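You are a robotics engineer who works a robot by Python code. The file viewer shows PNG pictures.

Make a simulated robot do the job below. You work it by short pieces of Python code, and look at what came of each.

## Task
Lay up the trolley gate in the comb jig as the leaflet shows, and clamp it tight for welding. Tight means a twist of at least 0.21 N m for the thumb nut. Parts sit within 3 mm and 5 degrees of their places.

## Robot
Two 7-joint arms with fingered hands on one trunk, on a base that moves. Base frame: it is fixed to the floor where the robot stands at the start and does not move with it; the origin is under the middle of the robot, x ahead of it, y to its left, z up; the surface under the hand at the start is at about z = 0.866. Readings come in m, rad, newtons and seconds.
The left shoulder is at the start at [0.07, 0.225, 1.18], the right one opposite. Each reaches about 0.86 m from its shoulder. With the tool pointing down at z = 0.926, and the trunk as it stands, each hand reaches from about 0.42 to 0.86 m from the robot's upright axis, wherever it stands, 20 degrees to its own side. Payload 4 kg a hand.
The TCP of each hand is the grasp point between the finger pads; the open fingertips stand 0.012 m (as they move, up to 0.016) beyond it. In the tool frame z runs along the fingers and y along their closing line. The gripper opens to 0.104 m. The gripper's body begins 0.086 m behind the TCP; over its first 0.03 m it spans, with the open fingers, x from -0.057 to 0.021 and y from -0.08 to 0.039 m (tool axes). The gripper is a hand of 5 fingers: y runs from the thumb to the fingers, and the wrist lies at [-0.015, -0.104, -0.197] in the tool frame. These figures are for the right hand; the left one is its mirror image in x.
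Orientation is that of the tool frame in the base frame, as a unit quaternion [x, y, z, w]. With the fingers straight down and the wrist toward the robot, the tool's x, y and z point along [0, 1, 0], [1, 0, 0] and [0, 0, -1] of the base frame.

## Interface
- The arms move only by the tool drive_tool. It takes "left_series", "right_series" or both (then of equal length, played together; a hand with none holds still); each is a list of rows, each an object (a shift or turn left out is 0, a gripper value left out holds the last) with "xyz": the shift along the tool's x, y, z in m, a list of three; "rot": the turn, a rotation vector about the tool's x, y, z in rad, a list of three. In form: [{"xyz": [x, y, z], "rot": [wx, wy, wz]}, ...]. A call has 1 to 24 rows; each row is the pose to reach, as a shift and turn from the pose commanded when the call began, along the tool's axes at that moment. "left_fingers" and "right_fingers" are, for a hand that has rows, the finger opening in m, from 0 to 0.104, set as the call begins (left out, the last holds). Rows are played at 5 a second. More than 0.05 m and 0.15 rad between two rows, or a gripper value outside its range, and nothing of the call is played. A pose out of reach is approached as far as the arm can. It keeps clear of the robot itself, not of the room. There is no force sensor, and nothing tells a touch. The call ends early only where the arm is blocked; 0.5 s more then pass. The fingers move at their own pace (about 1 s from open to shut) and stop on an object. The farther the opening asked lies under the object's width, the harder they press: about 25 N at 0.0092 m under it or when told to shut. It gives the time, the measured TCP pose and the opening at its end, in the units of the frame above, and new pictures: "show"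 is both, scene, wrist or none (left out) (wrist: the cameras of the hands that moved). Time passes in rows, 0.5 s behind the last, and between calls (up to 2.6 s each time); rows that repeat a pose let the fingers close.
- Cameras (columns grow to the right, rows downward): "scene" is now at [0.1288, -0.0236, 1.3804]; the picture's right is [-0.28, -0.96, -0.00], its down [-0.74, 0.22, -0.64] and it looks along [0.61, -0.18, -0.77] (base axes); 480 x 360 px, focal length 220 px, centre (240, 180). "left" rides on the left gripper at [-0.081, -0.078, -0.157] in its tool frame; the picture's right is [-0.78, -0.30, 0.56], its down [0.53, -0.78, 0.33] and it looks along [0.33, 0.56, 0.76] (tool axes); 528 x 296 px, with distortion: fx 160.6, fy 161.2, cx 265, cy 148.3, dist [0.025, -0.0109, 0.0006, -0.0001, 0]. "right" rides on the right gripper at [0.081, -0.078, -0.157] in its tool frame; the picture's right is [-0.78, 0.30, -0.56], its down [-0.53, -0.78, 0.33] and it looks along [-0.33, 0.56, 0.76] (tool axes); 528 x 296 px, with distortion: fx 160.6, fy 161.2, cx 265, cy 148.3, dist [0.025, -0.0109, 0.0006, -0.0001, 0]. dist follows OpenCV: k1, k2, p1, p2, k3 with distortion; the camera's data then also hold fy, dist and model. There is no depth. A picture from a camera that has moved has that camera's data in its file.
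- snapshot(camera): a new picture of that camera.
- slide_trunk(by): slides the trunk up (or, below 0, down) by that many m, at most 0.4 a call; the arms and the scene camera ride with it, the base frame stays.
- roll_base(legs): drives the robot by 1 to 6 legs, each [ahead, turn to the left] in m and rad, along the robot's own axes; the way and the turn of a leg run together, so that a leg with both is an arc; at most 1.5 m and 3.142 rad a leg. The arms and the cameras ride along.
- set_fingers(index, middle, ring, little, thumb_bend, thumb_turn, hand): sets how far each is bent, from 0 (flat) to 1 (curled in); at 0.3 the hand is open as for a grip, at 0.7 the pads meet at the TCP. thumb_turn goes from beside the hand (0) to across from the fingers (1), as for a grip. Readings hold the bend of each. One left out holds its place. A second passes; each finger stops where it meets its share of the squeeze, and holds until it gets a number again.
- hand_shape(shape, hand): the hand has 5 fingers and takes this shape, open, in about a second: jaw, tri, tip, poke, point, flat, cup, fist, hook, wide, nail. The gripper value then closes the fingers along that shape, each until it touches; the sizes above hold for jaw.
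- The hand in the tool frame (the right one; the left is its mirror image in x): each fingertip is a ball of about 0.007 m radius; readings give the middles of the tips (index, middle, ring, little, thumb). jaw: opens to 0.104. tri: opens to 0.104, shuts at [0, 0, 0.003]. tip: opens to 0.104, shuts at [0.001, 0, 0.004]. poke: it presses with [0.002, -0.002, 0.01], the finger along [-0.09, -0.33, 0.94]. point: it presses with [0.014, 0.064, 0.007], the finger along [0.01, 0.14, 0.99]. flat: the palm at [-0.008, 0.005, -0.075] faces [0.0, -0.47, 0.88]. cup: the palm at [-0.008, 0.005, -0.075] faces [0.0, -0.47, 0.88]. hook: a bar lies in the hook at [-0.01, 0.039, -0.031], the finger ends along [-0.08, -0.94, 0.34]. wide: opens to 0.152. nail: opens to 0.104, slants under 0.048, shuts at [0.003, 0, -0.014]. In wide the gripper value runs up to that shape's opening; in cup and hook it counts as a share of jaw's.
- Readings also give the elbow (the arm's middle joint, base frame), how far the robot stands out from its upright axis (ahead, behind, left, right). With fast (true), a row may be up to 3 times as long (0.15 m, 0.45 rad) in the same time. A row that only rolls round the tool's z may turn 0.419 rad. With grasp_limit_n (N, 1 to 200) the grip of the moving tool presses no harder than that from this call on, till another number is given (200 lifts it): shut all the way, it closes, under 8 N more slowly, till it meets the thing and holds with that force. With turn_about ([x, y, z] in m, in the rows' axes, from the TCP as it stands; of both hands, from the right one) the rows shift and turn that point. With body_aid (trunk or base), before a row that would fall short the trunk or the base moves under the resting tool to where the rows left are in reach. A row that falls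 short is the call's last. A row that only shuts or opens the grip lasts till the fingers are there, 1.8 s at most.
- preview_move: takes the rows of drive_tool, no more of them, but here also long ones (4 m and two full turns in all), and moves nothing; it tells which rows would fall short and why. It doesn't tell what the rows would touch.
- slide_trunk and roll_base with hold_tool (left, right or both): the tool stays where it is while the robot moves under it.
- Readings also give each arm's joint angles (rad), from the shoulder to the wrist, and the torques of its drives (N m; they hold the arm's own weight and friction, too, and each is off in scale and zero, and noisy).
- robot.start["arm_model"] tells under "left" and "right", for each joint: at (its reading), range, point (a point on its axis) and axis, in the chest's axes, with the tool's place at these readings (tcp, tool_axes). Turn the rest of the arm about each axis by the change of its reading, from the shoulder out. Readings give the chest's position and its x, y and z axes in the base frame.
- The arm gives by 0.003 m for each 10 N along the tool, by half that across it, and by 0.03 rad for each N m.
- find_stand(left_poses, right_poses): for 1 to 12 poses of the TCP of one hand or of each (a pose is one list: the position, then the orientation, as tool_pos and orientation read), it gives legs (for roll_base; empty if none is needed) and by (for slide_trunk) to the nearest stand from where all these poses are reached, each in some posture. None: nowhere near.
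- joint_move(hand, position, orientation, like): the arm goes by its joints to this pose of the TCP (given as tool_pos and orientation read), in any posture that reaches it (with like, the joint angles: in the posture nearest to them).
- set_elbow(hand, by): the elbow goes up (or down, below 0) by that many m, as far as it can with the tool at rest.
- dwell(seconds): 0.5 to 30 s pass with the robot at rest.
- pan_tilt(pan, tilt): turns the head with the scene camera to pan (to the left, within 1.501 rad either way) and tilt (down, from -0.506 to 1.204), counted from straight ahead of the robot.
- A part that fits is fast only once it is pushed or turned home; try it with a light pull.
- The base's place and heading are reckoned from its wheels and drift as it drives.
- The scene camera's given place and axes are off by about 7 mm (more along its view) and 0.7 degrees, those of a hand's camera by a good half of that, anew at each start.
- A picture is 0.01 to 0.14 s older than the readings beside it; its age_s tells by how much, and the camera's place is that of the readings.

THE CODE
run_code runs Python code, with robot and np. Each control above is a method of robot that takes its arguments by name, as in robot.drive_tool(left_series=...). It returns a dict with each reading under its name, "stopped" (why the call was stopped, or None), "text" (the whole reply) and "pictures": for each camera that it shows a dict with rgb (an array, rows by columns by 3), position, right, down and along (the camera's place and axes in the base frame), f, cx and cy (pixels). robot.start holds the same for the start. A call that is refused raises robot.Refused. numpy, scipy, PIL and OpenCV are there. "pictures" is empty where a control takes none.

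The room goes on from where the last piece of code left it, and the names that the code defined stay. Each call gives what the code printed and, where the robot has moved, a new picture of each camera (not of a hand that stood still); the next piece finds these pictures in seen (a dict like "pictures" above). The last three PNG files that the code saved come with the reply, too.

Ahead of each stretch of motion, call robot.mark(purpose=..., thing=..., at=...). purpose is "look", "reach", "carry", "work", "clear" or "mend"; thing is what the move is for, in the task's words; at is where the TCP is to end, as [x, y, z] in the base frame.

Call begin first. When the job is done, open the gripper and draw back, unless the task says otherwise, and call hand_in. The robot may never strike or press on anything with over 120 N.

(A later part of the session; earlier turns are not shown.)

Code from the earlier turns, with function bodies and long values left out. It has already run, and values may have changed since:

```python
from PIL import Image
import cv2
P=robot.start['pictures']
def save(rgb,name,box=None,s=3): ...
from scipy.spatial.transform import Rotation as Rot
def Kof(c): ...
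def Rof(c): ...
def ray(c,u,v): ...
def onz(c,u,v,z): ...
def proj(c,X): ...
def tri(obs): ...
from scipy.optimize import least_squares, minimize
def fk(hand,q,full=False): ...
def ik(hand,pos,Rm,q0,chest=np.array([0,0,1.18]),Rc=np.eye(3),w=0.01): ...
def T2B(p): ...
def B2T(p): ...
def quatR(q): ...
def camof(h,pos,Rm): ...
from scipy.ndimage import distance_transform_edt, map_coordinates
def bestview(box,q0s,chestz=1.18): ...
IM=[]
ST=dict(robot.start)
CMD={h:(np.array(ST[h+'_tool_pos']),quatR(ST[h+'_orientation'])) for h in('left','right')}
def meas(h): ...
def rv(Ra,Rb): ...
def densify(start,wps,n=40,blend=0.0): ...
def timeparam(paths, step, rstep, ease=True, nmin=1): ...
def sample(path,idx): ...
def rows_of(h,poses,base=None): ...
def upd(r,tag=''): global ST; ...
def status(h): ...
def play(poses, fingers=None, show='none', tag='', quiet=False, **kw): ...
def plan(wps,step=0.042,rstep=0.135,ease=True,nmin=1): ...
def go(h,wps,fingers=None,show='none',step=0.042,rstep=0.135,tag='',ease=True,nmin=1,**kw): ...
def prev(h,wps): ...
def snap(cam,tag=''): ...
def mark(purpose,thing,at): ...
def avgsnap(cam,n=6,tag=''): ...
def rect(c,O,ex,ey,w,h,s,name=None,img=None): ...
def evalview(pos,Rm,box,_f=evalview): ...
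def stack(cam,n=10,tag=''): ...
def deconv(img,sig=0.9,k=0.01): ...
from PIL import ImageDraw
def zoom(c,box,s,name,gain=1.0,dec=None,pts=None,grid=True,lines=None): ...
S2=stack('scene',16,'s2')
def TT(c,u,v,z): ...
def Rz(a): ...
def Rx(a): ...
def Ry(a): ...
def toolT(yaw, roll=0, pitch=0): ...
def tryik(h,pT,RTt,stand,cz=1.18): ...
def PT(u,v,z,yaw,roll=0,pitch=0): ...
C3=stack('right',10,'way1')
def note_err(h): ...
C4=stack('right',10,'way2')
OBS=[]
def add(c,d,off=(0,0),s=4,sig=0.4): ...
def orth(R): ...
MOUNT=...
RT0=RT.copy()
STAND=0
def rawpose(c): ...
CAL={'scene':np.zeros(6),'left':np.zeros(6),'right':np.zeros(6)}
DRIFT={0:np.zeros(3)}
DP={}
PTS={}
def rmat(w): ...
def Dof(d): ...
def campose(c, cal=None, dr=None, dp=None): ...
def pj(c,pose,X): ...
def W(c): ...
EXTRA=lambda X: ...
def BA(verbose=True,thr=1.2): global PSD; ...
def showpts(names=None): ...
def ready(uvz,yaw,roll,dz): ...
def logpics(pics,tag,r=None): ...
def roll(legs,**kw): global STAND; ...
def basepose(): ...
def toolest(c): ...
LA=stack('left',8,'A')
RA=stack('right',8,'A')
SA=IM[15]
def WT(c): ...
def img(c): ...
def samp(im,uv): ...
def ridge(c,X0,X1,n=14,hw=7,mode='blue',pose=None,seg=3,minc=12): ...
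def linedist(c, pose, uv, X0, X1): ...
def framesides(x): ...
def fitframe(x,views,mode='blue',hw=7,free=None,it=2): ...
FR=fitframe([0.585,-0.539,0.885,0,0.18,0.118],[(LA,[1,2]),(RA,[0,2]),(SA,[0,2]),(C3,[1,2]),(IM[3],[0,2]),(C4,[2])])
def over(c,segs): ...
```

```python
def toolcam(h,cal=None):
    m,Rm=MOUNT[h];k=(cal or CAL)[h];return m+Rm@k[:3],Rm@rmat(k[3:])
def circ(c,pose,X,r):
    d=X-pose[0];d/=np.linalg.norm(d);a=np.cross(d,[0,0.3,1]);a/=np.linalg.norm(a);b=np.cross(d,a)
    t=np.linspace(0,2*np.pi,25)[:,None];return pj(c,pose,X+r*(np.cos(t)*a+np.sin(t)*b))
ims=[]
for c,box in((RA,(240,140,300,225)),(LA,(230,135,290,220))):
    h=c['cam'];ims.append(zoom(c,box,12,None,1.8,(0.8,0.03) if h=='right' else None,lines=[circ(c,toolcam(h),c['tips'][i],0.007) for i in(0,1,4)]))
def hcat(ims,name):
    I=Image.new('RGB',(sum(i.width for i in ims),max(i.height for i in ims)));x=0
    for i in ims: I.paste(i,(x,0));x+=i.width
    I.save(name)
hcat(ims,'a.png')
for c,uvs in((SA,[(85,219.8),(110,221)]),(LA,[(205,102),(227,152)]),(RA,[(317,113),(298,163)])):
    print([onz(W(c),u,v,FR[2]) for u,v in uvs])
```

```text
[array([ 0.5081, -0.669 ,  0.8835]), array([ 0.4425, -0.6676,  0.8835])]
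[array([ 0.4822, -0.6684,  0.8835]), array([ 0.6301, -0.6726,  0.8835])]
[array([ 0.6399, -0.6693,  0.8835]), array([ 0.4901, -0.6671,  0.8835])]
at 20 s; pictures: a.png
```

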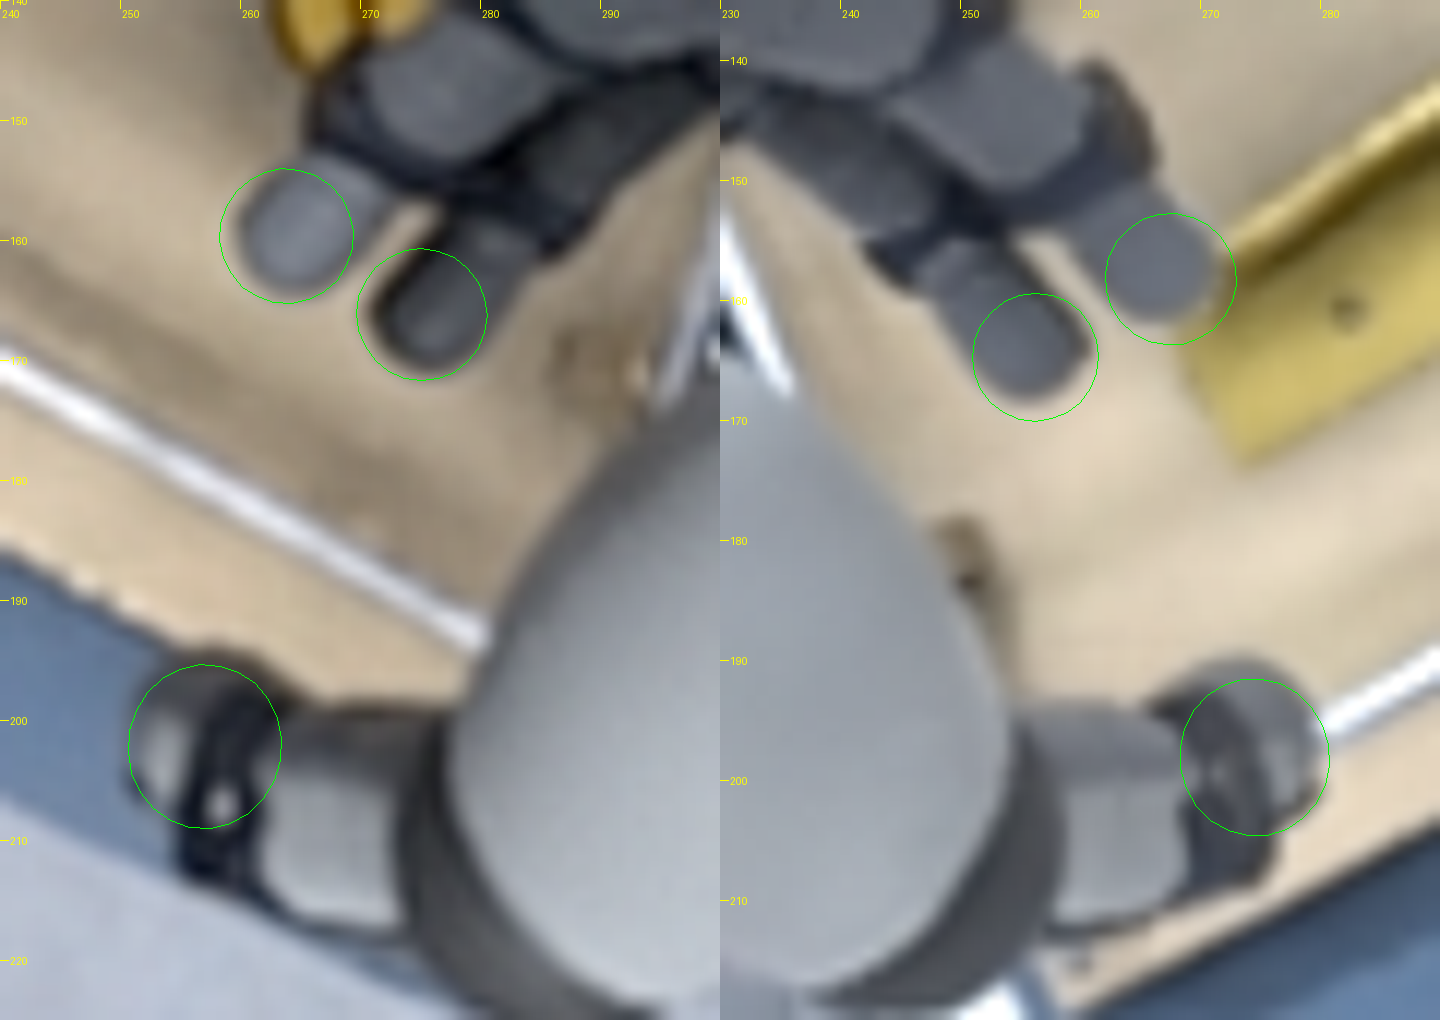

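```python
TIPOBS=[('left',LA['tips'][0],(266.6,157.3)),('left',LA['tips'][1],(255.8,163.7)),('right',RA['tips'][0],(264.6,159.6)),('right',RA['tips'][1],(275.7,166.2))]
import inspect,textwrap
_BAsrc='''
def BA(verbose=True,thr=1.2):
    cnt={}
    for o in OBS: cnt.setdefault(o[1],[]).append(o)
    names=[n for n in cnt if len(cnt[n])>=2];ids=sorted({o[0] for o in OBS if o[1] in names});stands=[s for s in DRIFT if s>0 and any(IM[i].get('stand',0)==s for i in ids)]
    for n in names:
        if n not in PTS: PTS[n]=tri([(W(IM[o[0]]),o[2],o[3]) for o in cnt[n]])[0]
    ni={n:i for i,n in enumerate(names)}
    per={i:[o for o in OBS if o[0]==i and o[1] in ni] for i in ids}
    per={i:(np.array([ni[o[1]] for o in v]),np.array([o[2:4] for o in v]),np.array([o[4] for o in v]),[o[1] for o in v]) for i,v in per.items()}
    cams=['scene','left','right']
    x0=np.concatenate([CAL[k] for k in cams]+[DRIFT[s] for s in stands]+[DP.get(i,np.zeros(6)) for i in ids]+[PTS[n] for n in names])
    oD=18;oI=18+3*len(stands);oX=oI+6*len(ids)
    def unpack(x):
        cal={k:x[6*i:6*i+6] for i,k in enumerate(cams)}
        dr={0:np.zeros(3)}
        for j,s in enumerate(stands): dr[s]=x[oD+3*j:oD+3*j+3]
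        dp={i:x[oI+6*j:oI+6*j+6] for j,i in enumerate(ids)}
        return cal,dr,dp,x[oX:].reshape(-1,3)
    def f(x):
        cal,dr,dp,X=unpack(x);r=[]
        for i in ids:
            c=IM[i];idx,uv,sg,_=per[i]
            e=((pj(c,campose(c,cal,dr,dp),X[idx])-uv)/sg[:,None]).ravel()
            r.append(e/(1+(e/2.5)**2)**0.25)
            r.append(dp[i]/(np.r_[[0.0004]*3,[0.0004]*3] if c['cam']=='scene' else np.r_[[0.0006]*3,[0.0009]*3]))
        r.append(cal['scene']/np.r_[0.005,0.005,0.008,[0.01]*3])
        for k in cams[1:]: r.append(cal[k]/np.r_[0.003,0.003,0.005,[0.007]*3])
        for s in stands: r.append(dr[s]/np.array([0.03,0.03,0.05]))
        for h,X_,uv in TIPOBS: r.append((pj(P[h],toolcam(h,cal),X_)[0]-uv)/0.6)
        r.append(np.array(EXTRA({n:X[ni[n]] for n in names}),float))
        return np.concatenate(r)
    res=least_squares(f,x0,x_scale=0.001,max_nfev=12)
    cal,dr,dp,X=unpack(res.x);CAL.update(cal);DRIFT.update(dr);DP.update(dp)
    cov=np.linalg.pinv(res.jac.T@res.jac);sd=np.sqrt(np.diag(cov));global PSD;PSD={}
    for n in names: PTS[n]=X[ni[n]];PSD[n]=sd[oX:].reshape(-1,3)[ni[n]]
    for j,k in enumerate(cams): print(k,np.round(CAL[k]*1000,1),'sd',np.round(sd[6*j:6*j+6]*1000,1))
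    for s in stands: print('drift',s,np.round(DRIFT[s]*1000,1))
    for i in ids:
        c=IM[i];idx,uv,sg,nm=per[i];e=pj(c,campose(c),X[idx])-uv
        if verbose is True or (verbose and i>=verbose): print(i,c['cam'],c['tag'],'rms',np.sqrt((e**2).mean()).round(2),np.round(DP[i]*1000,1),[(n,np.round(a,1).tolist()) for n,a in zip(nm,e) if np.abs(a).max()>thr])
'''
exec(_BAsrc)
BA(False)
FR=fitframe([0.590,-0.549,0.8835,-0.24,0.18,0.12],[(LA,[1,2]),(RA,[0,2]),(SA,[0,2]),(C3,[2]),(IM[3],[0,2]),(C4,[2])],free=[0,1,2,3,4]);print(FR)
def Rw(): return RT0@Dof(DRIFT[STAND])[0].T      # table -> reported base
def T2B(p): return Rw()@(np.array(p,float)-Dof(DRIFT[STAND])[1])
def B2T(p): return Rw().T@np.array(p,float)+Dof(DRIFT[STAND])[1]
def PT(u,v,z,yaw,roll=0,pitch=0): return (T2B([u,v,z]),Rw()@toolT(yaw,roll,pitch))
def inB(pose): return T2B(pose[0]),Rw()@pose[1]
def inT(pose): return B2T(pose[0]),Rw().T@pose[1]
def status(h):
    p,R=meas(h);pc,Rc=CMD[h]
    print(f"{h[0].upper()} t={ST['t']} T={B2T(p)} err_mm={np.round(Rw().T@(p-pc)*1000,1)} rot={np.round(Rw().T@(Rot.from_matrix(R@Rc.T).as_rotvec()),3)} gap={ST[h+'_finger_gap']} q={ST[h+'_joint angles']} tq={ST[h+'_joint torques']}")
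def toolT_of(c):   # best tool pose (table frame) for a hand picture
    p,R=campose(c);m,Rm=toolcam(c['cam']);Rt=R@Rm.T;return p-Rt@m,Rt
def resync(c,k=1.0):
    h=c['cam'];p,R=inB(toolT_of(c));pc,Rc=CMD[h]
    print(h,'resync',np.round(Rw().T@(p-pc)*1000,1),np.round(Rw().T@Rot.from_matrix(R@Rc.T).as_rotvec()*1000,1))
    CMD[h]=(pc+k*(p-pc),Rc@rmat(k*rv(Rc,R)))
resync(LA);resync(RA)
def grip_pose(pt,Rt,dz=0.0025): return (np.array(pt)-Rt@[0,0,dz],Rt)
cF=FR[:3];RF=Rz(FR[3])
GL=grip_pose(cF+RF@[FR[4],-0.032,0],toolT(180+FR[3],18));GR=grip_pose(cF+RF@[-FR[4],-0.032,0],toolT(FR[3],12))
def up(pose,d): return (pose[0]+np.array([0,0,d]),pose[1])
w={'left':[inB(up(GL,0.04)),inB(GL)],'right':[inB(up(GR,0.04)),inB(GR)]}
ps=plan(w,step=0.03)
r=robot.preview_move(left_series=rows_of('left',ps['left']),right_series=rows_of('right',ps['right']));print(r['text'][:200])
if 'every row' in r['text']:
    mark('reach','frame',w['right'][-1][0])
    r=play(ps,{'left':0.03,'right':0.03},tag='fg')
    LB=stack('left',6,'fg');RB=stack('right',6,'fg')
    hcat([zoom(c,box,7,None,1.5,lines=over(c,framesides(FR)[:2])+[circ(c,toolcam(c['cam']),np.array([0,0,0.0025]),0.003)]) for c,box in((RB,(190,120,310,230)),(LB,(220,120,340,230)))],'a.png')
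```

```text
scene [ 2.1  6.4 -3.4 10.6  1.   7.3] sd [1.4 1.9 1.3 2.9 1.8 1.2]
left [ 1.9  0.6 -1.4 -5.8 -3.7 -0.1] sd [0.8 0.8 1.5 2.3 2.6 1.6]
right [-2.  -1.2  3.8  0.4 -3.4 -5.3] sd [0.7 0.6 1.4 2.  2.2 1.4]
drift 2 [ 1.  -2.5 -9.1]
16 left 1 13 med 0.01 w 5.1
16 left 2 11 med -0.08 w 5.4
17 right 0 14 med 0.16 w 5.1
17 right 2 14 med 0.07 w 5.4
15 scene 0 14 med -0.13 w 3.8
15 scene 2 5 med -0.43 w 5.1
9 right 2 10 med -0.01 w 5.3
3 scene 0 14 med -0.1 w 3.4
3 scene 2 14 med -0.02 w 3.5
10 right 2 6 med 0.56 w 5.0
[ 0.5915 -0.5496  0.8817 -0.2471  0.1799  0.12  ]
left resync [ 0.2 -1.4 -0.7] [3.5 1.7 3.5]
right resync [ 0.2  1.2 -2.6] [-2.5  2.  -3.2]
every row is in reach
left fingertips at the last pose, as now bent (base frame): [[0.618, -0.709, 0.874], [0.614, -0.726, 0.873], [0.622, -0.744, 0.94], [0.62, -0.755, 0.947], [0.663, -0.727, 0.89]]

L t=22.0 T=[ 0.7701 -0.5834  0.8834] err_mm=[-0.4 -1.  -0.7] rot=[ 0.007  0.004 -0.004] gap=0.03 q=[1.121, 1.018, -0.967, 0.876, 1.543, -1.758, -2.093] tq=[14.51, 6.94, 4.32, 2.48, 0.83, -0.14, -0.1]
R t=22.0 T=[ 0.4136 -0.5823  0.8848] err_mm=[ 1.6 -1.5  0.6] rot=[ 0.004 -0.001  0.   ] gap=0.0293 q=[1.339, -0.138, -1.574, 1.47, 1.176, -1.169, 0.403] tq=[15.09, -1.6, 8.21, 3.41, -0.26, 0.43, 0.12]
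at 22 s; pictures: scene, right, left, a.png
```

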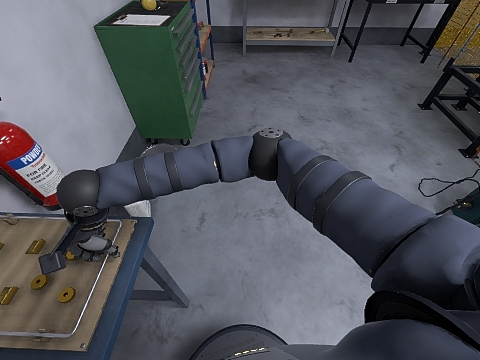

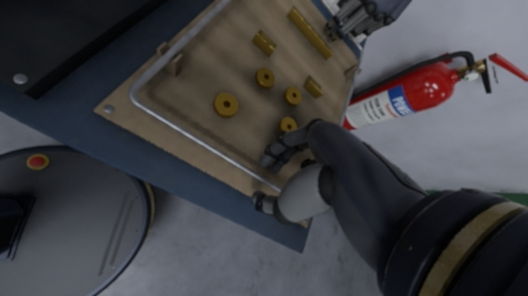

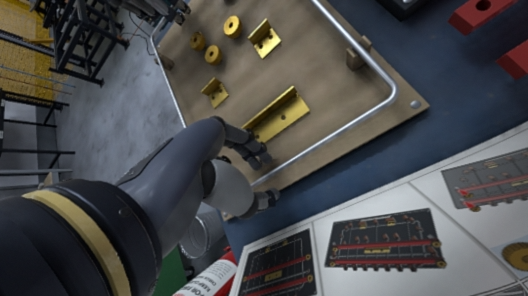

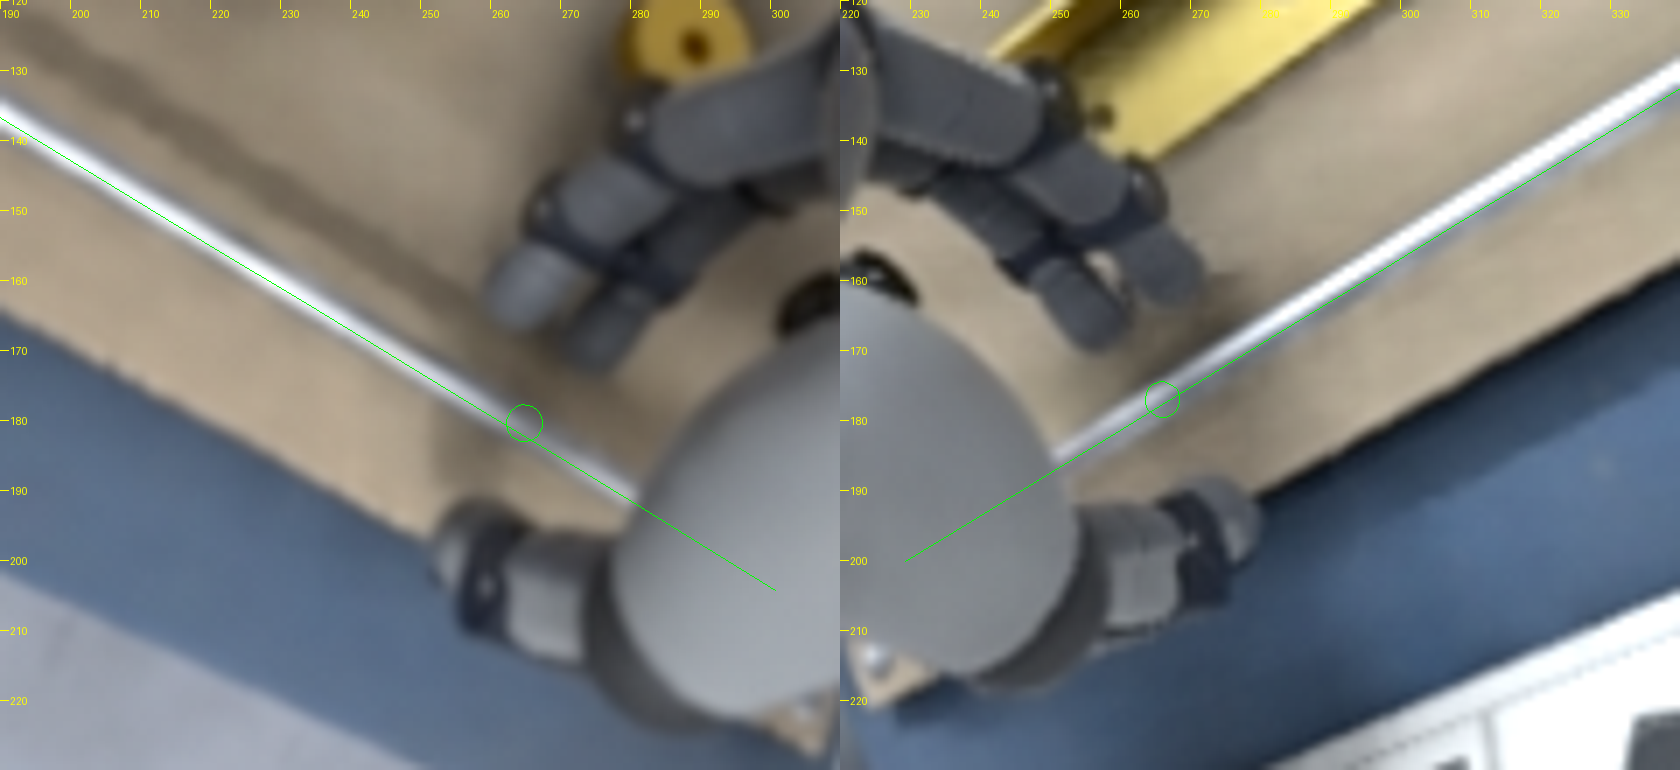

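```python
def shift(h,d,w=None): # table-frame shift of the present aim
    p,R=CMD[h];return (p+Rw()@np.array(d,float),R if w is None else Rw()@rmat(w)@Rw().T@R)
mark('reach','frame',CMD['right'][0])
r=play({'left':[shift('left',[0,0,0])],'right':[shift('right',[-0.0012,0,-0.0005])]},{'left':0,'right':0},tag='fclose')
print(ST['left_fingertips'],ST['right_fingertips'],ST['left_bend'])
if ST['left_finger_gap']>0.002 and ST['right_finger_gap']>0.002:
    mark('carry','frame',shift('right',[0,0,0.075])[0])
    ps={h:[shift(h,[0,0,z]) for z in(0.006,0.018,0.035,0.055,0.07,0.075)] for h in CMD}
    r=play(ps,tag='flift')
LC=stack('left',6,'flift');RC=stack('right',6,'flift')
print(ST['left_fingertips'],ST['right_fingertips'])
```

```text
L t=22.6 T=[ 0.7706 -0.5828  0.8848] err_mm=[ 0.1 -0.4  0.7] rot=[ 0.004  0.003 -0.004] gap=0.0186 q=[1.122, 1.018, -0.967, 0.876, 1.543, -1.759, -2.093] tq=[15.11, 6.64, 4.13, 2.15, 0.73, -0.23, -0.06]
R t=22.6 T=[ 0.4126 -0.5823  0.8836] err_mm=[ 1.8 -1.4 -0.1] rot=[ 0.001 -0.001 -0.001] gap=0.0184 q=[1.337, -0.131, -1.578, 1.478, 1.171, -1.168, 0.408] tq=[14.31, -2.22, 8.25, 3.35, -0.08, 0.33, 0.09]
[[-0.0092, 0.0148, 0.0049], [0.0091, 0.0157, 0.0037], [0.0248, -0.0067, -0.0551], [0.0362, -0.0079, -0.0613], [-0.0005, -0.0175, 0.0028]] [[0.0088, 0.0148, 0.0037], [-0.0091, 0.0152, 0.0038], [-0.0258, -0.0069, -0.0547], [-0.0355, -0.008, -0.0625], [0.0, -0.0174, 0.0027]] [0.63, 0.63, 0.95, 0.96, 0.61, 1.0]
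L t=24.3 T=[ 0.7697 -0.5819  0.9606] err_mm=[-0.8  0.5  1.5] rot=[ 0.005  0.002 -0.003] gap=0.0 q=[1.269, 1.051, -0.983, 0.925, 1.553, -1.897, -2.03] tq=[14.3, 4.85, 4.16, 2.02, 0.72, -0.17, -0.09]
R t=24.3 T=[ 0.4131 -0.5826  0.9585] err_mm=[ 2.3 -1.8 -0.2] rot=[ 0.002 -0.001  0.001] gap=0.0002 q=[1.499, -0.136, -1.513, 1.506, 1.321, -1.23, 0.426] tq=[14.27, -1.14, 8.29, 1.89, -0.23, 0.36, 0.14]
[[-0.005, 0.0042, 0.0037], [0.0083, 0.0014, 0.0018], [0.0242, -0.0071, -0.0615], [0.037, -0.0071, -0.0683], [-0.0003, -0.0035, 0.0012]] [[0.0098, 0.0007, 0.0029], [-0.0101, -0.0009, 0.0002], [-0.0249, -0.0076, -0.0628], [-0.0359, -0.0073, -0.0685], [0.0008, 0.0013, -0.0008]]
at 24 s; pictures: scene, right, left
```

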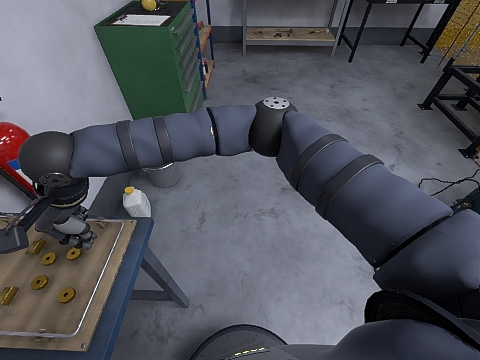

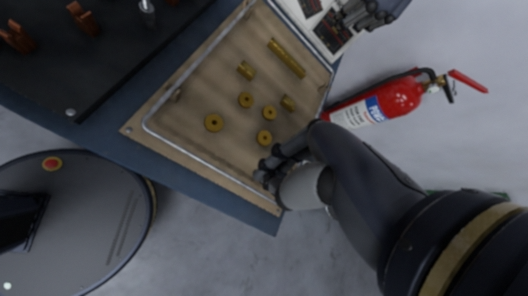

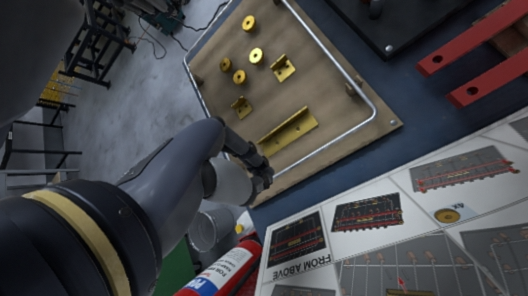

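```python
def blob(c,uv,kind,r=4.0,it=3):
    im=img(c);g=im.sum(2) if kind!='redhole' else im[...,0]*3
    uv=np.array(uv,float)
    for _ in range(it):
        k=np.arange(-r,r+.01,0.25);gx,gy=np.meshgrid(k,k);rr=np.hypot(gx,gy);m=rr<=r
        v=samp(g[...,None],np.stack([uv[0]+gx,uv[1]+gy],-1))[...,0]
        bg=np.median(v[(rr>r*0.8)&m]);d=(v-bg) if kind=='bright' else (bg-v)
        pk=d[m].max();wt=np.clip(d-0.25*pk,0,0.4*pk)*m
        if wt.sum()<=0: return None,0
        uv=uv+[(wt*gx).sum()/wt.sum(),(wt*gy).sum()/wt.sum()]
    return uv,pk
KIND={}
for n in 'sFL sFR sBL sBR pinL pinR'.split(): KIND[n]=('bright',0.004 if n[0]=='s' else 0.002)
for n in 'hAL hAR hBL hBR'.split(): KIND[n]=('redhole',0.004)
for n in 'n1 n2 n3 n4'.split(): KIND[n]=('dark',0.003)
for n in 'pl1 pl2 ta1 ta2 tb1 tb2'.split(): KIND[n]=('dark',0.002)
for n in 't1 t2 t3 t4'.split(): KIND[n]=('bright',0.002)
def crops(c,names,name=None,half=10,s=9,gain=1.6,auto=True,cols=9):
    po=campose(c);tiles=[];found={}
    for n in names:
        X=PTS[n];zc=((X-po[0])@po[1])[2]
        if zc<0.03: continue
        uv=pj(c,po,X)[0];H,Wd=c['rgb'].shape[:2]
        if not(3<uv[0]<Wd-3 and 3<uv[1]<H-3): continue
        pt=uv
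        if auto and n in KIND:
            b,pk=blob(c,uv,KIND[n][0],r=max(3,KIND[n][1]*c['f']/zc*1.3+2))
            if b is not None: pt=b
        found[n]=pt
        x0,y0=int(round(uv[0]))-half,int(round(uv[1]))-half
        I=zoom(c,(x0,y0,x0+2*half,y0+2*half),s,None,gain,grid=False,pts=[pt]);d=ImageDraw.Draw(I)
        x,y=(uv[0]-x0)*s,(uv[1]-y0)*s;d.ellipse([x-2,y-2,x+2,y+2],outline=(255,0,255));d.text((2,2),f"{c['id']} {n} {x0},{y0}",fill=(255,255,0));tiles.append(I)
    return found,tiles
def sheet(tiles,name,cols=9):
    w,h=tiles[0].size;I=Image.new('RGB',(w*min(cols,len(tiles)),h*((len(tiles)+cols-1)//cols)))
    for i,t in enumerate(tiles): I.paste(t,(i%cols*w,i//cols*h))
    I.save(name)
FND={};T=[]
for c in (LB,RB,LC,RC):
    FND[c['id']],t=crops(c,'sFR sBR hAR hBR n1 n2 n3 n4 pl1 pl2 ta1 ta2 tb1 tb2 trFL trBL'.split());T+=t
sheet(T,'a.png')
F2=fitframe(FR,[(LC,[1,2]),(RC,[0,2])],free=[0,1,3]);print(F2,FR)
```

```text
Traceback (most recent call last):
  File "code28", line 41, in <module>
    FND[c['id']],t=crops(c,'sFR sBR hAR hBR n1 n2 n3 n4 pl1 pl2 ta1 ta2 tb1 tb2 trFL trBL'.split());T+=t
                   ~~~~~^^^^^^^^^^^^^^^^^^^^^^^^^^^^^^^^^^^^^^^^^^^^^^^^^^^^^^^^^^^^^^^^^^^^^^^^^^^
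  File "code28", line 22, in crops
    X=PTS[n];zc=((X-po[0])@po[1])[2]
      ~~~^^^
KeyError: 'tb1'
at 24 s; pictures: none, as the robot has not moved
```

```python
PTS['tb1']=onz(W(C3),1077/4,977/4,PTS['ta1'][2]);PTS['tb2']=onz(W(C3),1103/4,983/4,PTS['ta1'][2])
for k in ('trFL','trBL','trFR','trBR'): KIND[k]=('bright',0.003)
FND={};T=[]
for c in (LB,RB,LC,RC):
    FND[c['id']],t=crops(c,'sFR sBR hAR hBR n1 n2 n3 n4 pl1 pl2 ta1 ta2 tb1 tb2 trFL trBL'.split());T+=t
sheet(T,'a.png')
F2=fitframe(FR,[(LC,[1,2]),(RC,[0,2])],free=[0,1,3]);print(F2,FR)
```

```text
20 left 1 14 med -1.0 w 5.5
20 left 2 10 med -0.23 w 6.2
21 right 0 14 med 0.16 w 5.5
21 right 2 12 med 0.22 w 5.9
[ 0.5875 -0.5507  0.8817 -0.2013  0.1799  0.12  ] [ 0.5915 -0.5496  0.8817 -0.2471  0.1799  0.12  ]
at 24 s; pictures: a.png
```

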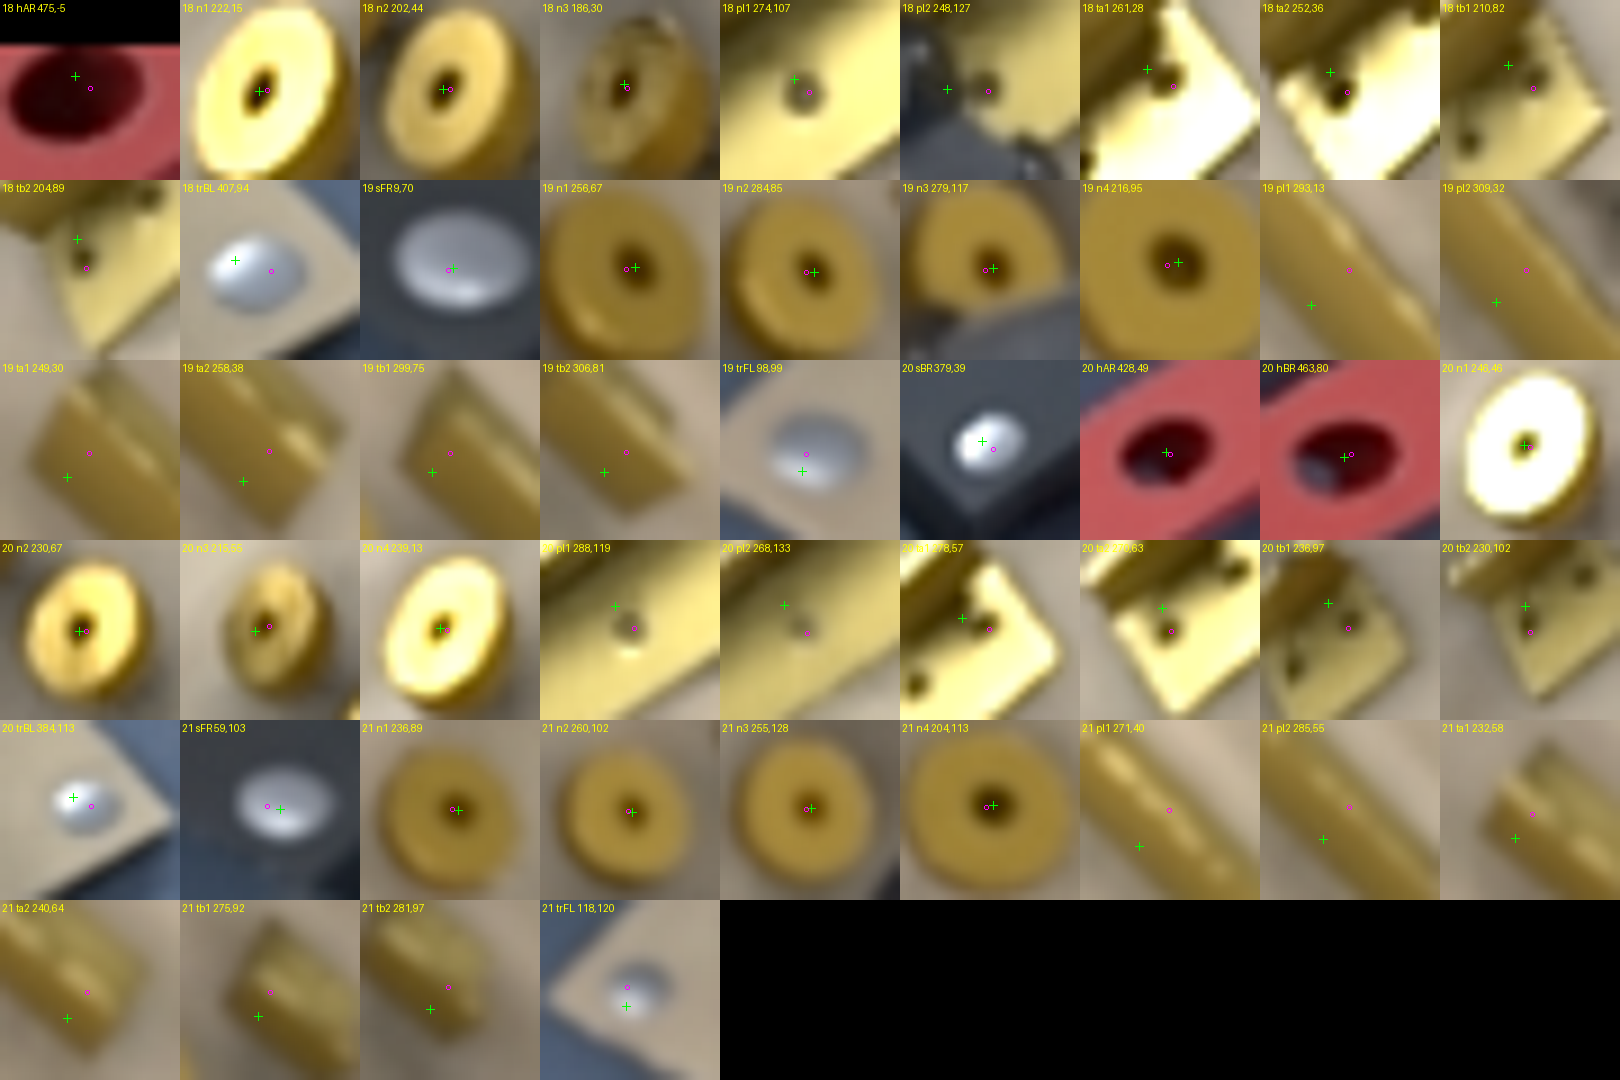

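```python
TILES=[]
def mksheet(items,name='a.png',half=10,s=9,gain=1.3,cols=9,auto=True):
    global TILES,SHEET
    TILES=[];T=[];SHEET=(half,s,cols)
    for c,names in items:
        if isinstance(names,str): names=names.split()
        f,t=crops(c,names,half=half,s=s,gain=gain,auto=auto);T+=t;po=campose(c)
        for n in f:
            uv=pj(c,po,PTS[n])[0];TILES.append((c,n,int(round(uv[0]))-half,int(round(uv[1]))-half,f[n]))
    sheet(T,name,cols)
def pick(pts,sig=0.3):
    half,s,cols=SHEET;w=2*half*s
    for x,y in pts:
        c,n,x0,y0,_=TILES[int(y//w)*cols+int(x//w)];add(c,{n:(x%w,y%w)},(x0,y0),s,sig)
mksheet([(c,'sFR sBR hAR hBR n1 n2 n3 n4 pl1 pl2 ta1 ta2 tb1 tb2 trFL trBL') for c in (LB,RB,LC,RC)],'/tmp/x.png')
pick([(259,91),(443,90),(621,92),(804,94),(985,89),(1167,80),(1338,94),(1535,79),(84,259),(257,275),(463,261),(636,268),(815,272),(993,269),(1178,263),(819,451),(991,444),(1166,452),(1346,458),(1525,445),(80,631),(262,628),(440,629),(629,629),(802,632),(984,625),(1166,631),(1351,622),(1529,628),(86,808),(284,803),(458,811),(632,813),(811,808),(993,806),(638,991)])
BA(16)
FR=fitframe(FR,[(LB,[1,2]),(RB,[0,2]),(LA,[1,2]),(RA,[0,2]),(SA,[0,2])],free=[0,1,2,3,4]);print(FR)
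F2=fitframe(FR,[(LC,[1,2]),(RC,[0,2])],free=[0,1,3]);print(F2)
for c in (LB,RB,LC,RC): print(toolT_of(c)[0])
```

```text
scene [ 1.6  6.  -3.9 10.6  1.5  7.7] sd [1.3 1.8 1.2 2.7 1.7 1.1]
left [ 2.1  0.2 -2.  -6.5 -4.5  1.2] sd [0.7 0.7 1.3 2.1 2.2 1.4]
right [-2.1 -1.2  3.   0.6 -3.3 -5. ] sd [0.6 0.6 1.2 1.8 2.  1.3]
drift 2 [ 0.4 -1.6 -9.3]
16 left A rms 0.19 [-0.  -0.3  0.1 -0.2  0.1 -0.1] []
17 right A rms 0.18 [ 0.3 -0.3  0.2 -0.2 -0.4 -0.1] []
18 left fg rms 0.1 [ 0.3  0.2  0.1  0.1 -0.2 -0.2] []
19 right fg rms 0.07 [-0.2  0.2 -0.4  0.   0.2  0.3] []
20 left flift rms 0.1 [-0.   0.2 -0.5  0.1 -0.2 -0.1] []
21 right flift rms 0.12 [-0.3  0.3  0.4  0.2  0.1  0. ] []
18 left 1 11 med -0.12 w 6.7
18 left 2 5 med -0.19 w 8.7
19 right 0 11 med -0.0 w 6.7
19 right 2 6 med -0.01 w 8.8
16 left 1 13 med 0.21 w 5.2
16 left 2 11 med 0.09 w 5.4
17 right 0 14 med 0.06 w 5.1
17 right 2 14 med 0.19 w 5.4
15 scene 0 14 med -0.14 w 3.8
15 scene 2 5 med -0.23 w 5.1
[ 0.5908 -0.5488  0.8823 -0.2161  0.1795  0.12  ]
20 left 1 14 med -0.07 w 5.5
20 left 2 10 med -0.13 w 6.2
21 right 0 14 med 0.06 w 5.5
21 right 2 12 med 0.1 w 5.9
[ 0.586  -0.5493  0.8823 -0.3396  0.1795  0.12  ]
[ 0.7692 -0.5823  0.8828]
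[ 0.4126 -0.5812  0.8852]
[ 0.7685 -0.5814  0.9597]
[ 0.4122 -0.5809  0.9593]
at 24 s; pictures: x.png
```

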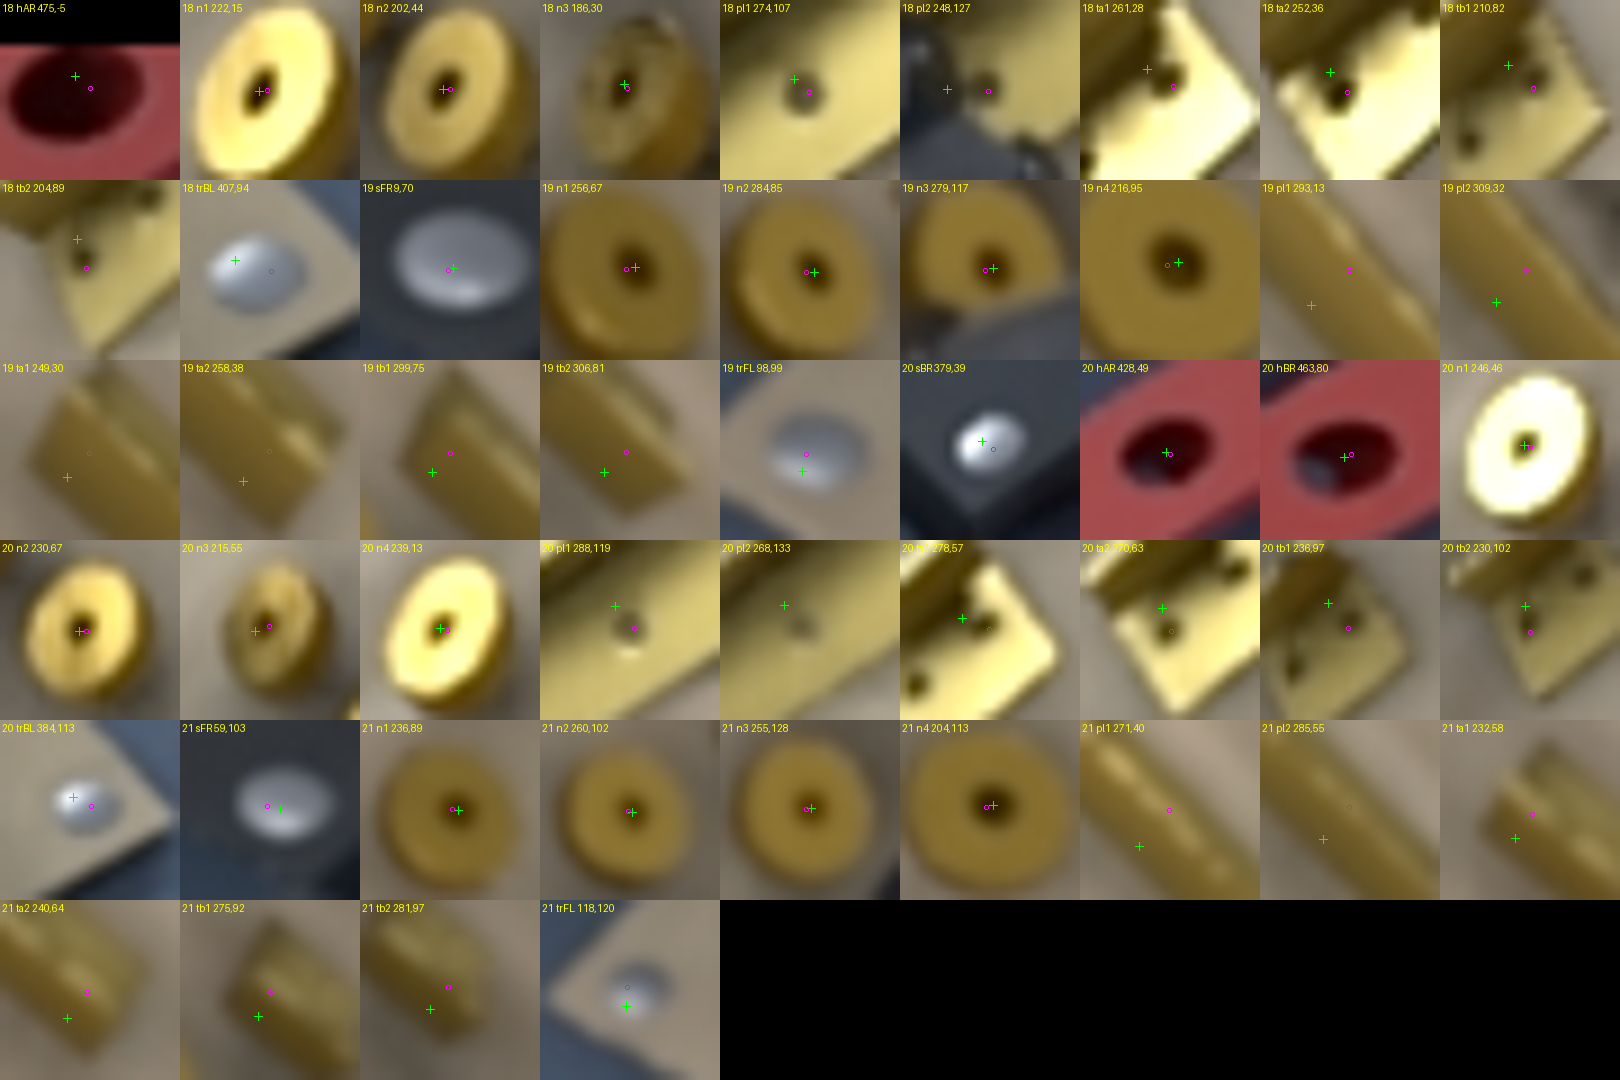

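```python
def grip(d,n=1,**kw):
    a=dict(kw)
    for h,v in d.items(): a[h+'_series']=[dict(xyz=[0,0,0],rot=[0,0,0])]*n;a[h+'_fingers']=float(v)
    r=robot.drive_tool(**a);upd(r,'grip')
    if r['stopped']: print('STOPPED',r['stopped'])
    for h in d: status(h);print('   tips',np.round(np.array(ST[h+'_fingertips'])[[0,1,4]]*1000,1).tolist(),ST[h+'_bend'])
    return r
resync(LC,0.8);resync(RC,0.8)
cF=F2[:3];RF=Rz(F2[3])
GL=grip_pose(cF+RF@[F2[4],-0.032,0],toolT(180+F2[3],18));GR=grip_pose(cF+RF@[-F2[4],-0.032,0],toolT(F2[3],12))
mark('mend','frame',T2B(GR[0]))
zs=(0.068,0.052,0.033,0.016,0.005,0)
r=play({'left':[inB(up(GL,z)) for z in zs],'right':[inB(up(GR,z)) for z in zs]},{'left':0.026,'right':0.026},tag='fg2')
r=grip({'left':0,'right':0})
```

```text
left resync [-1.3  0.2  0.6] [ 3.3  2.5 -2.4]
right resync [ 2.1 -0.8  0.7] [ 1.3 -1.   0.1]
L t=26.0 T=[ 0.7633 -0.5824  0.8844] err_mm=[-1.1 -0.  -0.3] rot=[-0.005  0.003 -0.001] gap=0.0229 q=[1.11, 1.035, -0.974, 0.918, 1.566, -1.742, -2.068] tq=[14.95, 6.13, 4.04, 1.96, 0.7, -0.22, -0.1]
R t=26.0 T=[ 0.4057 -0.5791  0.884 ] err_mm=[-1.1  1.1 -0.8] rot=[ 0.002 -0.001  0.002] gap=0.026 q=[1.37, -0.12, -1.616, 1.501, 1.197, -1.134, 0.435] tq=[15.39, -1.28, 8.15, 3.38, -0.11, 0.44, 0.08]
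L t=27.9 T=[ 0.7672 -0.5826  0.8849] err_mm=[ 2.8 -0.2  0.2] rot=[-0.004 -0.002  0.005] gap=0.0 q=[1.114, 1.033, -0.974, 0.902, 1.56, -1.74, -2.077] tq=[14.19, 2.96, 4.18, 3.82, 2.42, -1.26, 0.05]
   tips [[-9.8, 0.7, 2.7], [9.0, 0.5, 0.6], [-0.6, -6.0, 1.7]] [0.71, 0.73, 0.99, 1.0, 0.7, 1.0]
R t=27.9 T=[ 0.4029 -0.5795  0.8815] err_mm=[-4.   0.8 -3.3] rot=[-0.     0.003  0.002] gap=0.0 q=[1.368, -0.115, -1.62, 1.508, 1.196, -1.136, 0.436] tq=[15.97, -3.02, 10.82, 2.09, -0.93, 2.24, 0.19]
   tips [[6.5, 3.0, 1.9], [-8.0, -0.6, 1.3], [1.1, -2.7, 1.1]] [0.71, 0.73, 0.98, 0.99, 0.72, 1.0]
at 28 s; pictures: scene, right, left
```

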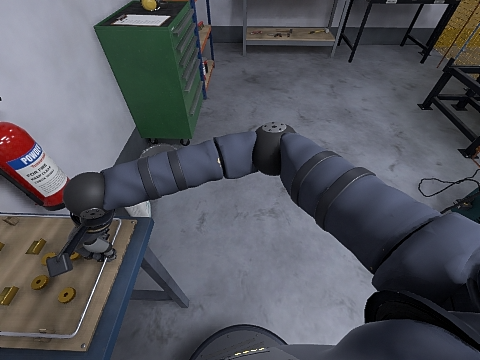

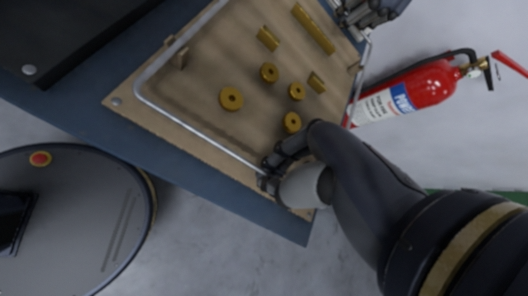

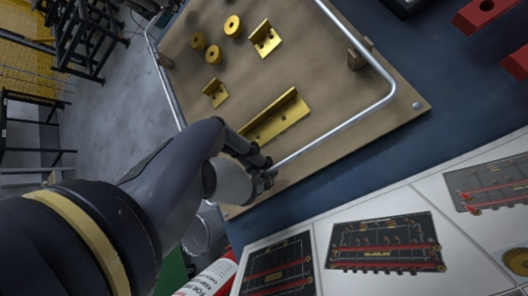

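```python
LD=stack('left',8,'fg2');RD=stack('right',8,'fg2');SD_=stack('scene',6,'fg2')
hcat([zoom(RD,(225,130,315,220),9,None,2.5,(0.9,0.02)),zoom(LD,(215,125,305,215),9,None,2.0)],'a.png')
zoom(SD_,(50,200,140,290),10,'b.png',1.8)
F3=fitframe(list(F2)+[0,0],[(LD,[1,2]),(RD,[0,2]),(SD_,[0,2])],free=[0,1,2,3,6,7],hw=10,it=3);print(F3)
def wire_in_tool(c,F,side):
    p,R=toolT_of(c);a,b=framesides(F)[side];a=R.T@(a-p);b=R.T@(b-p);d=(b-a)/np.linalg.norm(b-a)
    return np.round((a-d*a[0]/d[0])*1000,1),np.round(d,3)
print(wire_in_tool(LD,F3,1),wire_in_tool(RD,F3,0))
```

```text
22 left 1 10 med -0.04 w 7.2
22 left 2 5 med 0.05 w 7.9
23 right 0 9 med 0.02 w 7.3
23 right 2 6 med 0.04 w 7.9
24 scene 0 12 med 0.02 w 3.9
24 scene 2 5 med -0.11 w 4.9
[ 0.5866 -0.5478  0.888  -0.3161  0.1795  0.12   -2.8576  0.0483]
(array([ 0. ,  0.5, -5.7]), array([-0.999,  0.01 ,  0.044])) (array([ 0. ,  1.7, -8.6]), array([0.999, 0.012, 0.05 ]))
at 28 s; pictures: a.png, b.png
```

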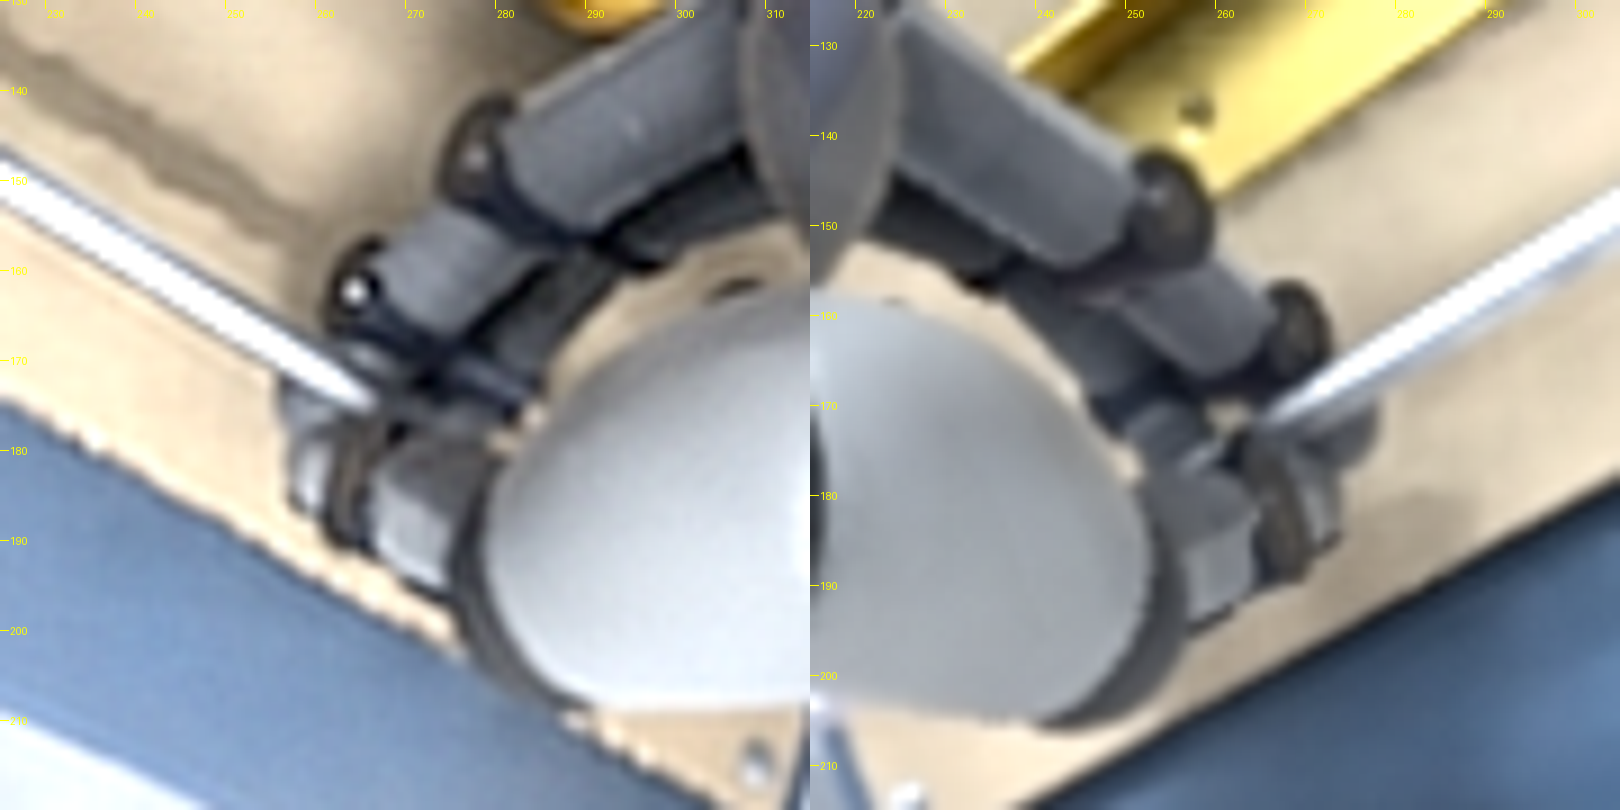

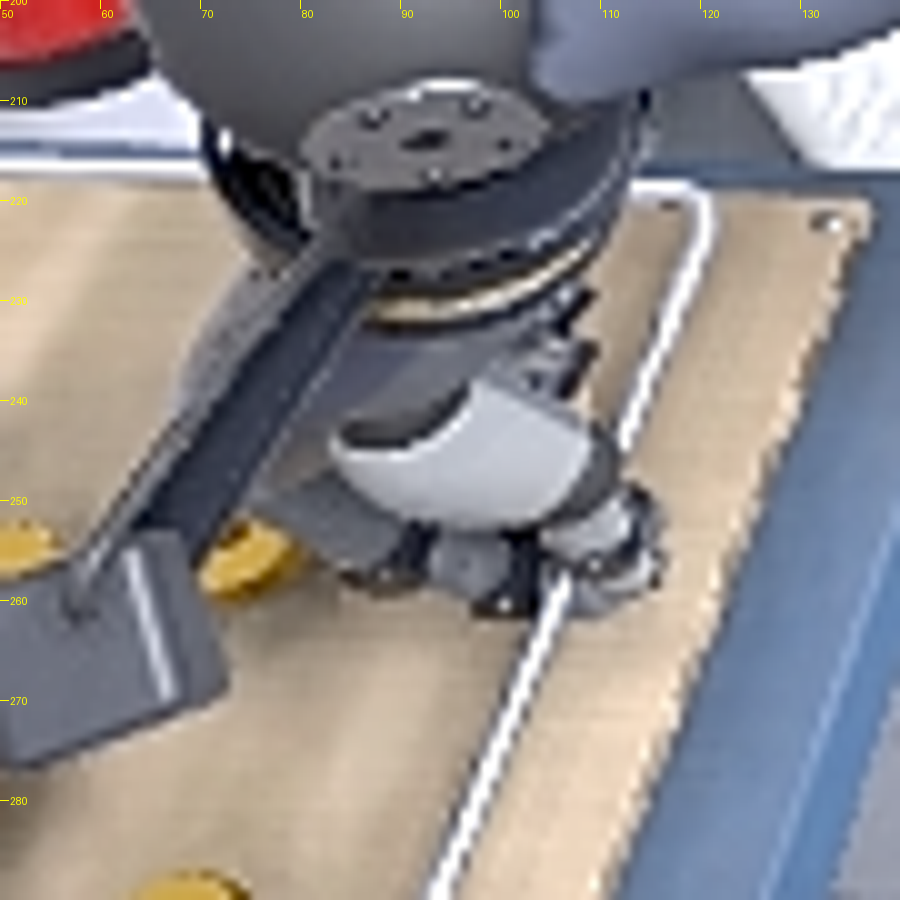

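```python
mark('carry','frame',shift('right',[0,0,0.035])[0])
ps={'left':[shift('left',[0.003,0,z]) for z in(0.004,0.014,0.026,0.035)],'right':[shift('right',[-0.0035,0,z-0.002]) for z in(0.004,0.014,0.026,0.035)]}
r=play(ps,tag='flift')
LE=stack('left',6,'flift');RE=stack('right',6,'flift');SE=stack('scene',4,'flift')
print(ST['left_fingertips'],ST['right_fingertips'])
F4=F3.copy();F4[2]+=0.031;F4[6]=-6
F4=fitframe(F4,[(LE,[1,2]),(RE,[0,2]),(SE,[0,2])],free=[0,1,2,3,6,7],hw=12,it=3);print(F4)
print(wire_in_tool(LE,F4,1),wire_in_tool(RE,F4,0))
hcat([zoom(RE,(100,0,350,220),3,None,2,lines=over(RE,framesides(F4))),zoom(LE,(180,0,430,220),3,None,1.5,lines=over(LE,framesides(F4)))],'a.png')
```

```text
L t=29.2 T=[ 0.7703 -0.5818  0.9196] err_mm=[ 2.9  0.6 -0.1] rot=[-0.007  0.001  0.004] gap=0.0 q=[1.18, 1.04, -0.96, 0.909, 1.548, -1.82, -2.059] tq=[14.9, 3.91, 4.33, 3.08, 1.54, -0.86, -0.02]
R t=29.2 T=[ 0.4024 -0.5792  0.9152] err_mm=[-0.9  1.1 -2.6] rot=[ 0.001  0.001 -0.001] gap=0.0 q=[1.435, -0.108, -1.583, 1.543, 1.251, -1.173, 0.452] tq=[16.19, -1.65, 10.6, 1.83, -0.49, 1.2, 0.12]
[[-0.0098, 0.0007, 0.0027], [0.009, -0.0005, -0.0004], [0.0248, -0.0055, -0.0666], [0.0366, -0.0052, -0.0707], [-0.0013, -0.0042, 0.0016]] [[0.009, 0.0037, 0.0031], [-0.0106, -0.0037, -0.001], [-0.0253, -0.0043, -0.0662], [-0.0383, -0.0053, -0.0708], [0.0011, 0.0021, 0.001]]
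25 left 1 10 med -0.21 w 6.4
25 left 2 7 med 0.02 w 6.8
26 right 0 10 med 0.12 w 6.4
26 right 2 6 med 0.0 w 7.0
27 scene 0 13 med -0.03 w 4.2
27 scene 2 5 med -0.14 w 4.8
[  0.5887  -0.5477   0.9201  -0.912    0.1795   0.12   -15.7923  -1.5704]
(array([  0. ,  -1.7, -15.7]), array([-0.964,  0.068,  0.259])) (array([  0. ,   4.3, -11. ]), array([0.962, 0.067, 0.266]))
at 29 s; pictures: scene, right, left, a.png
```

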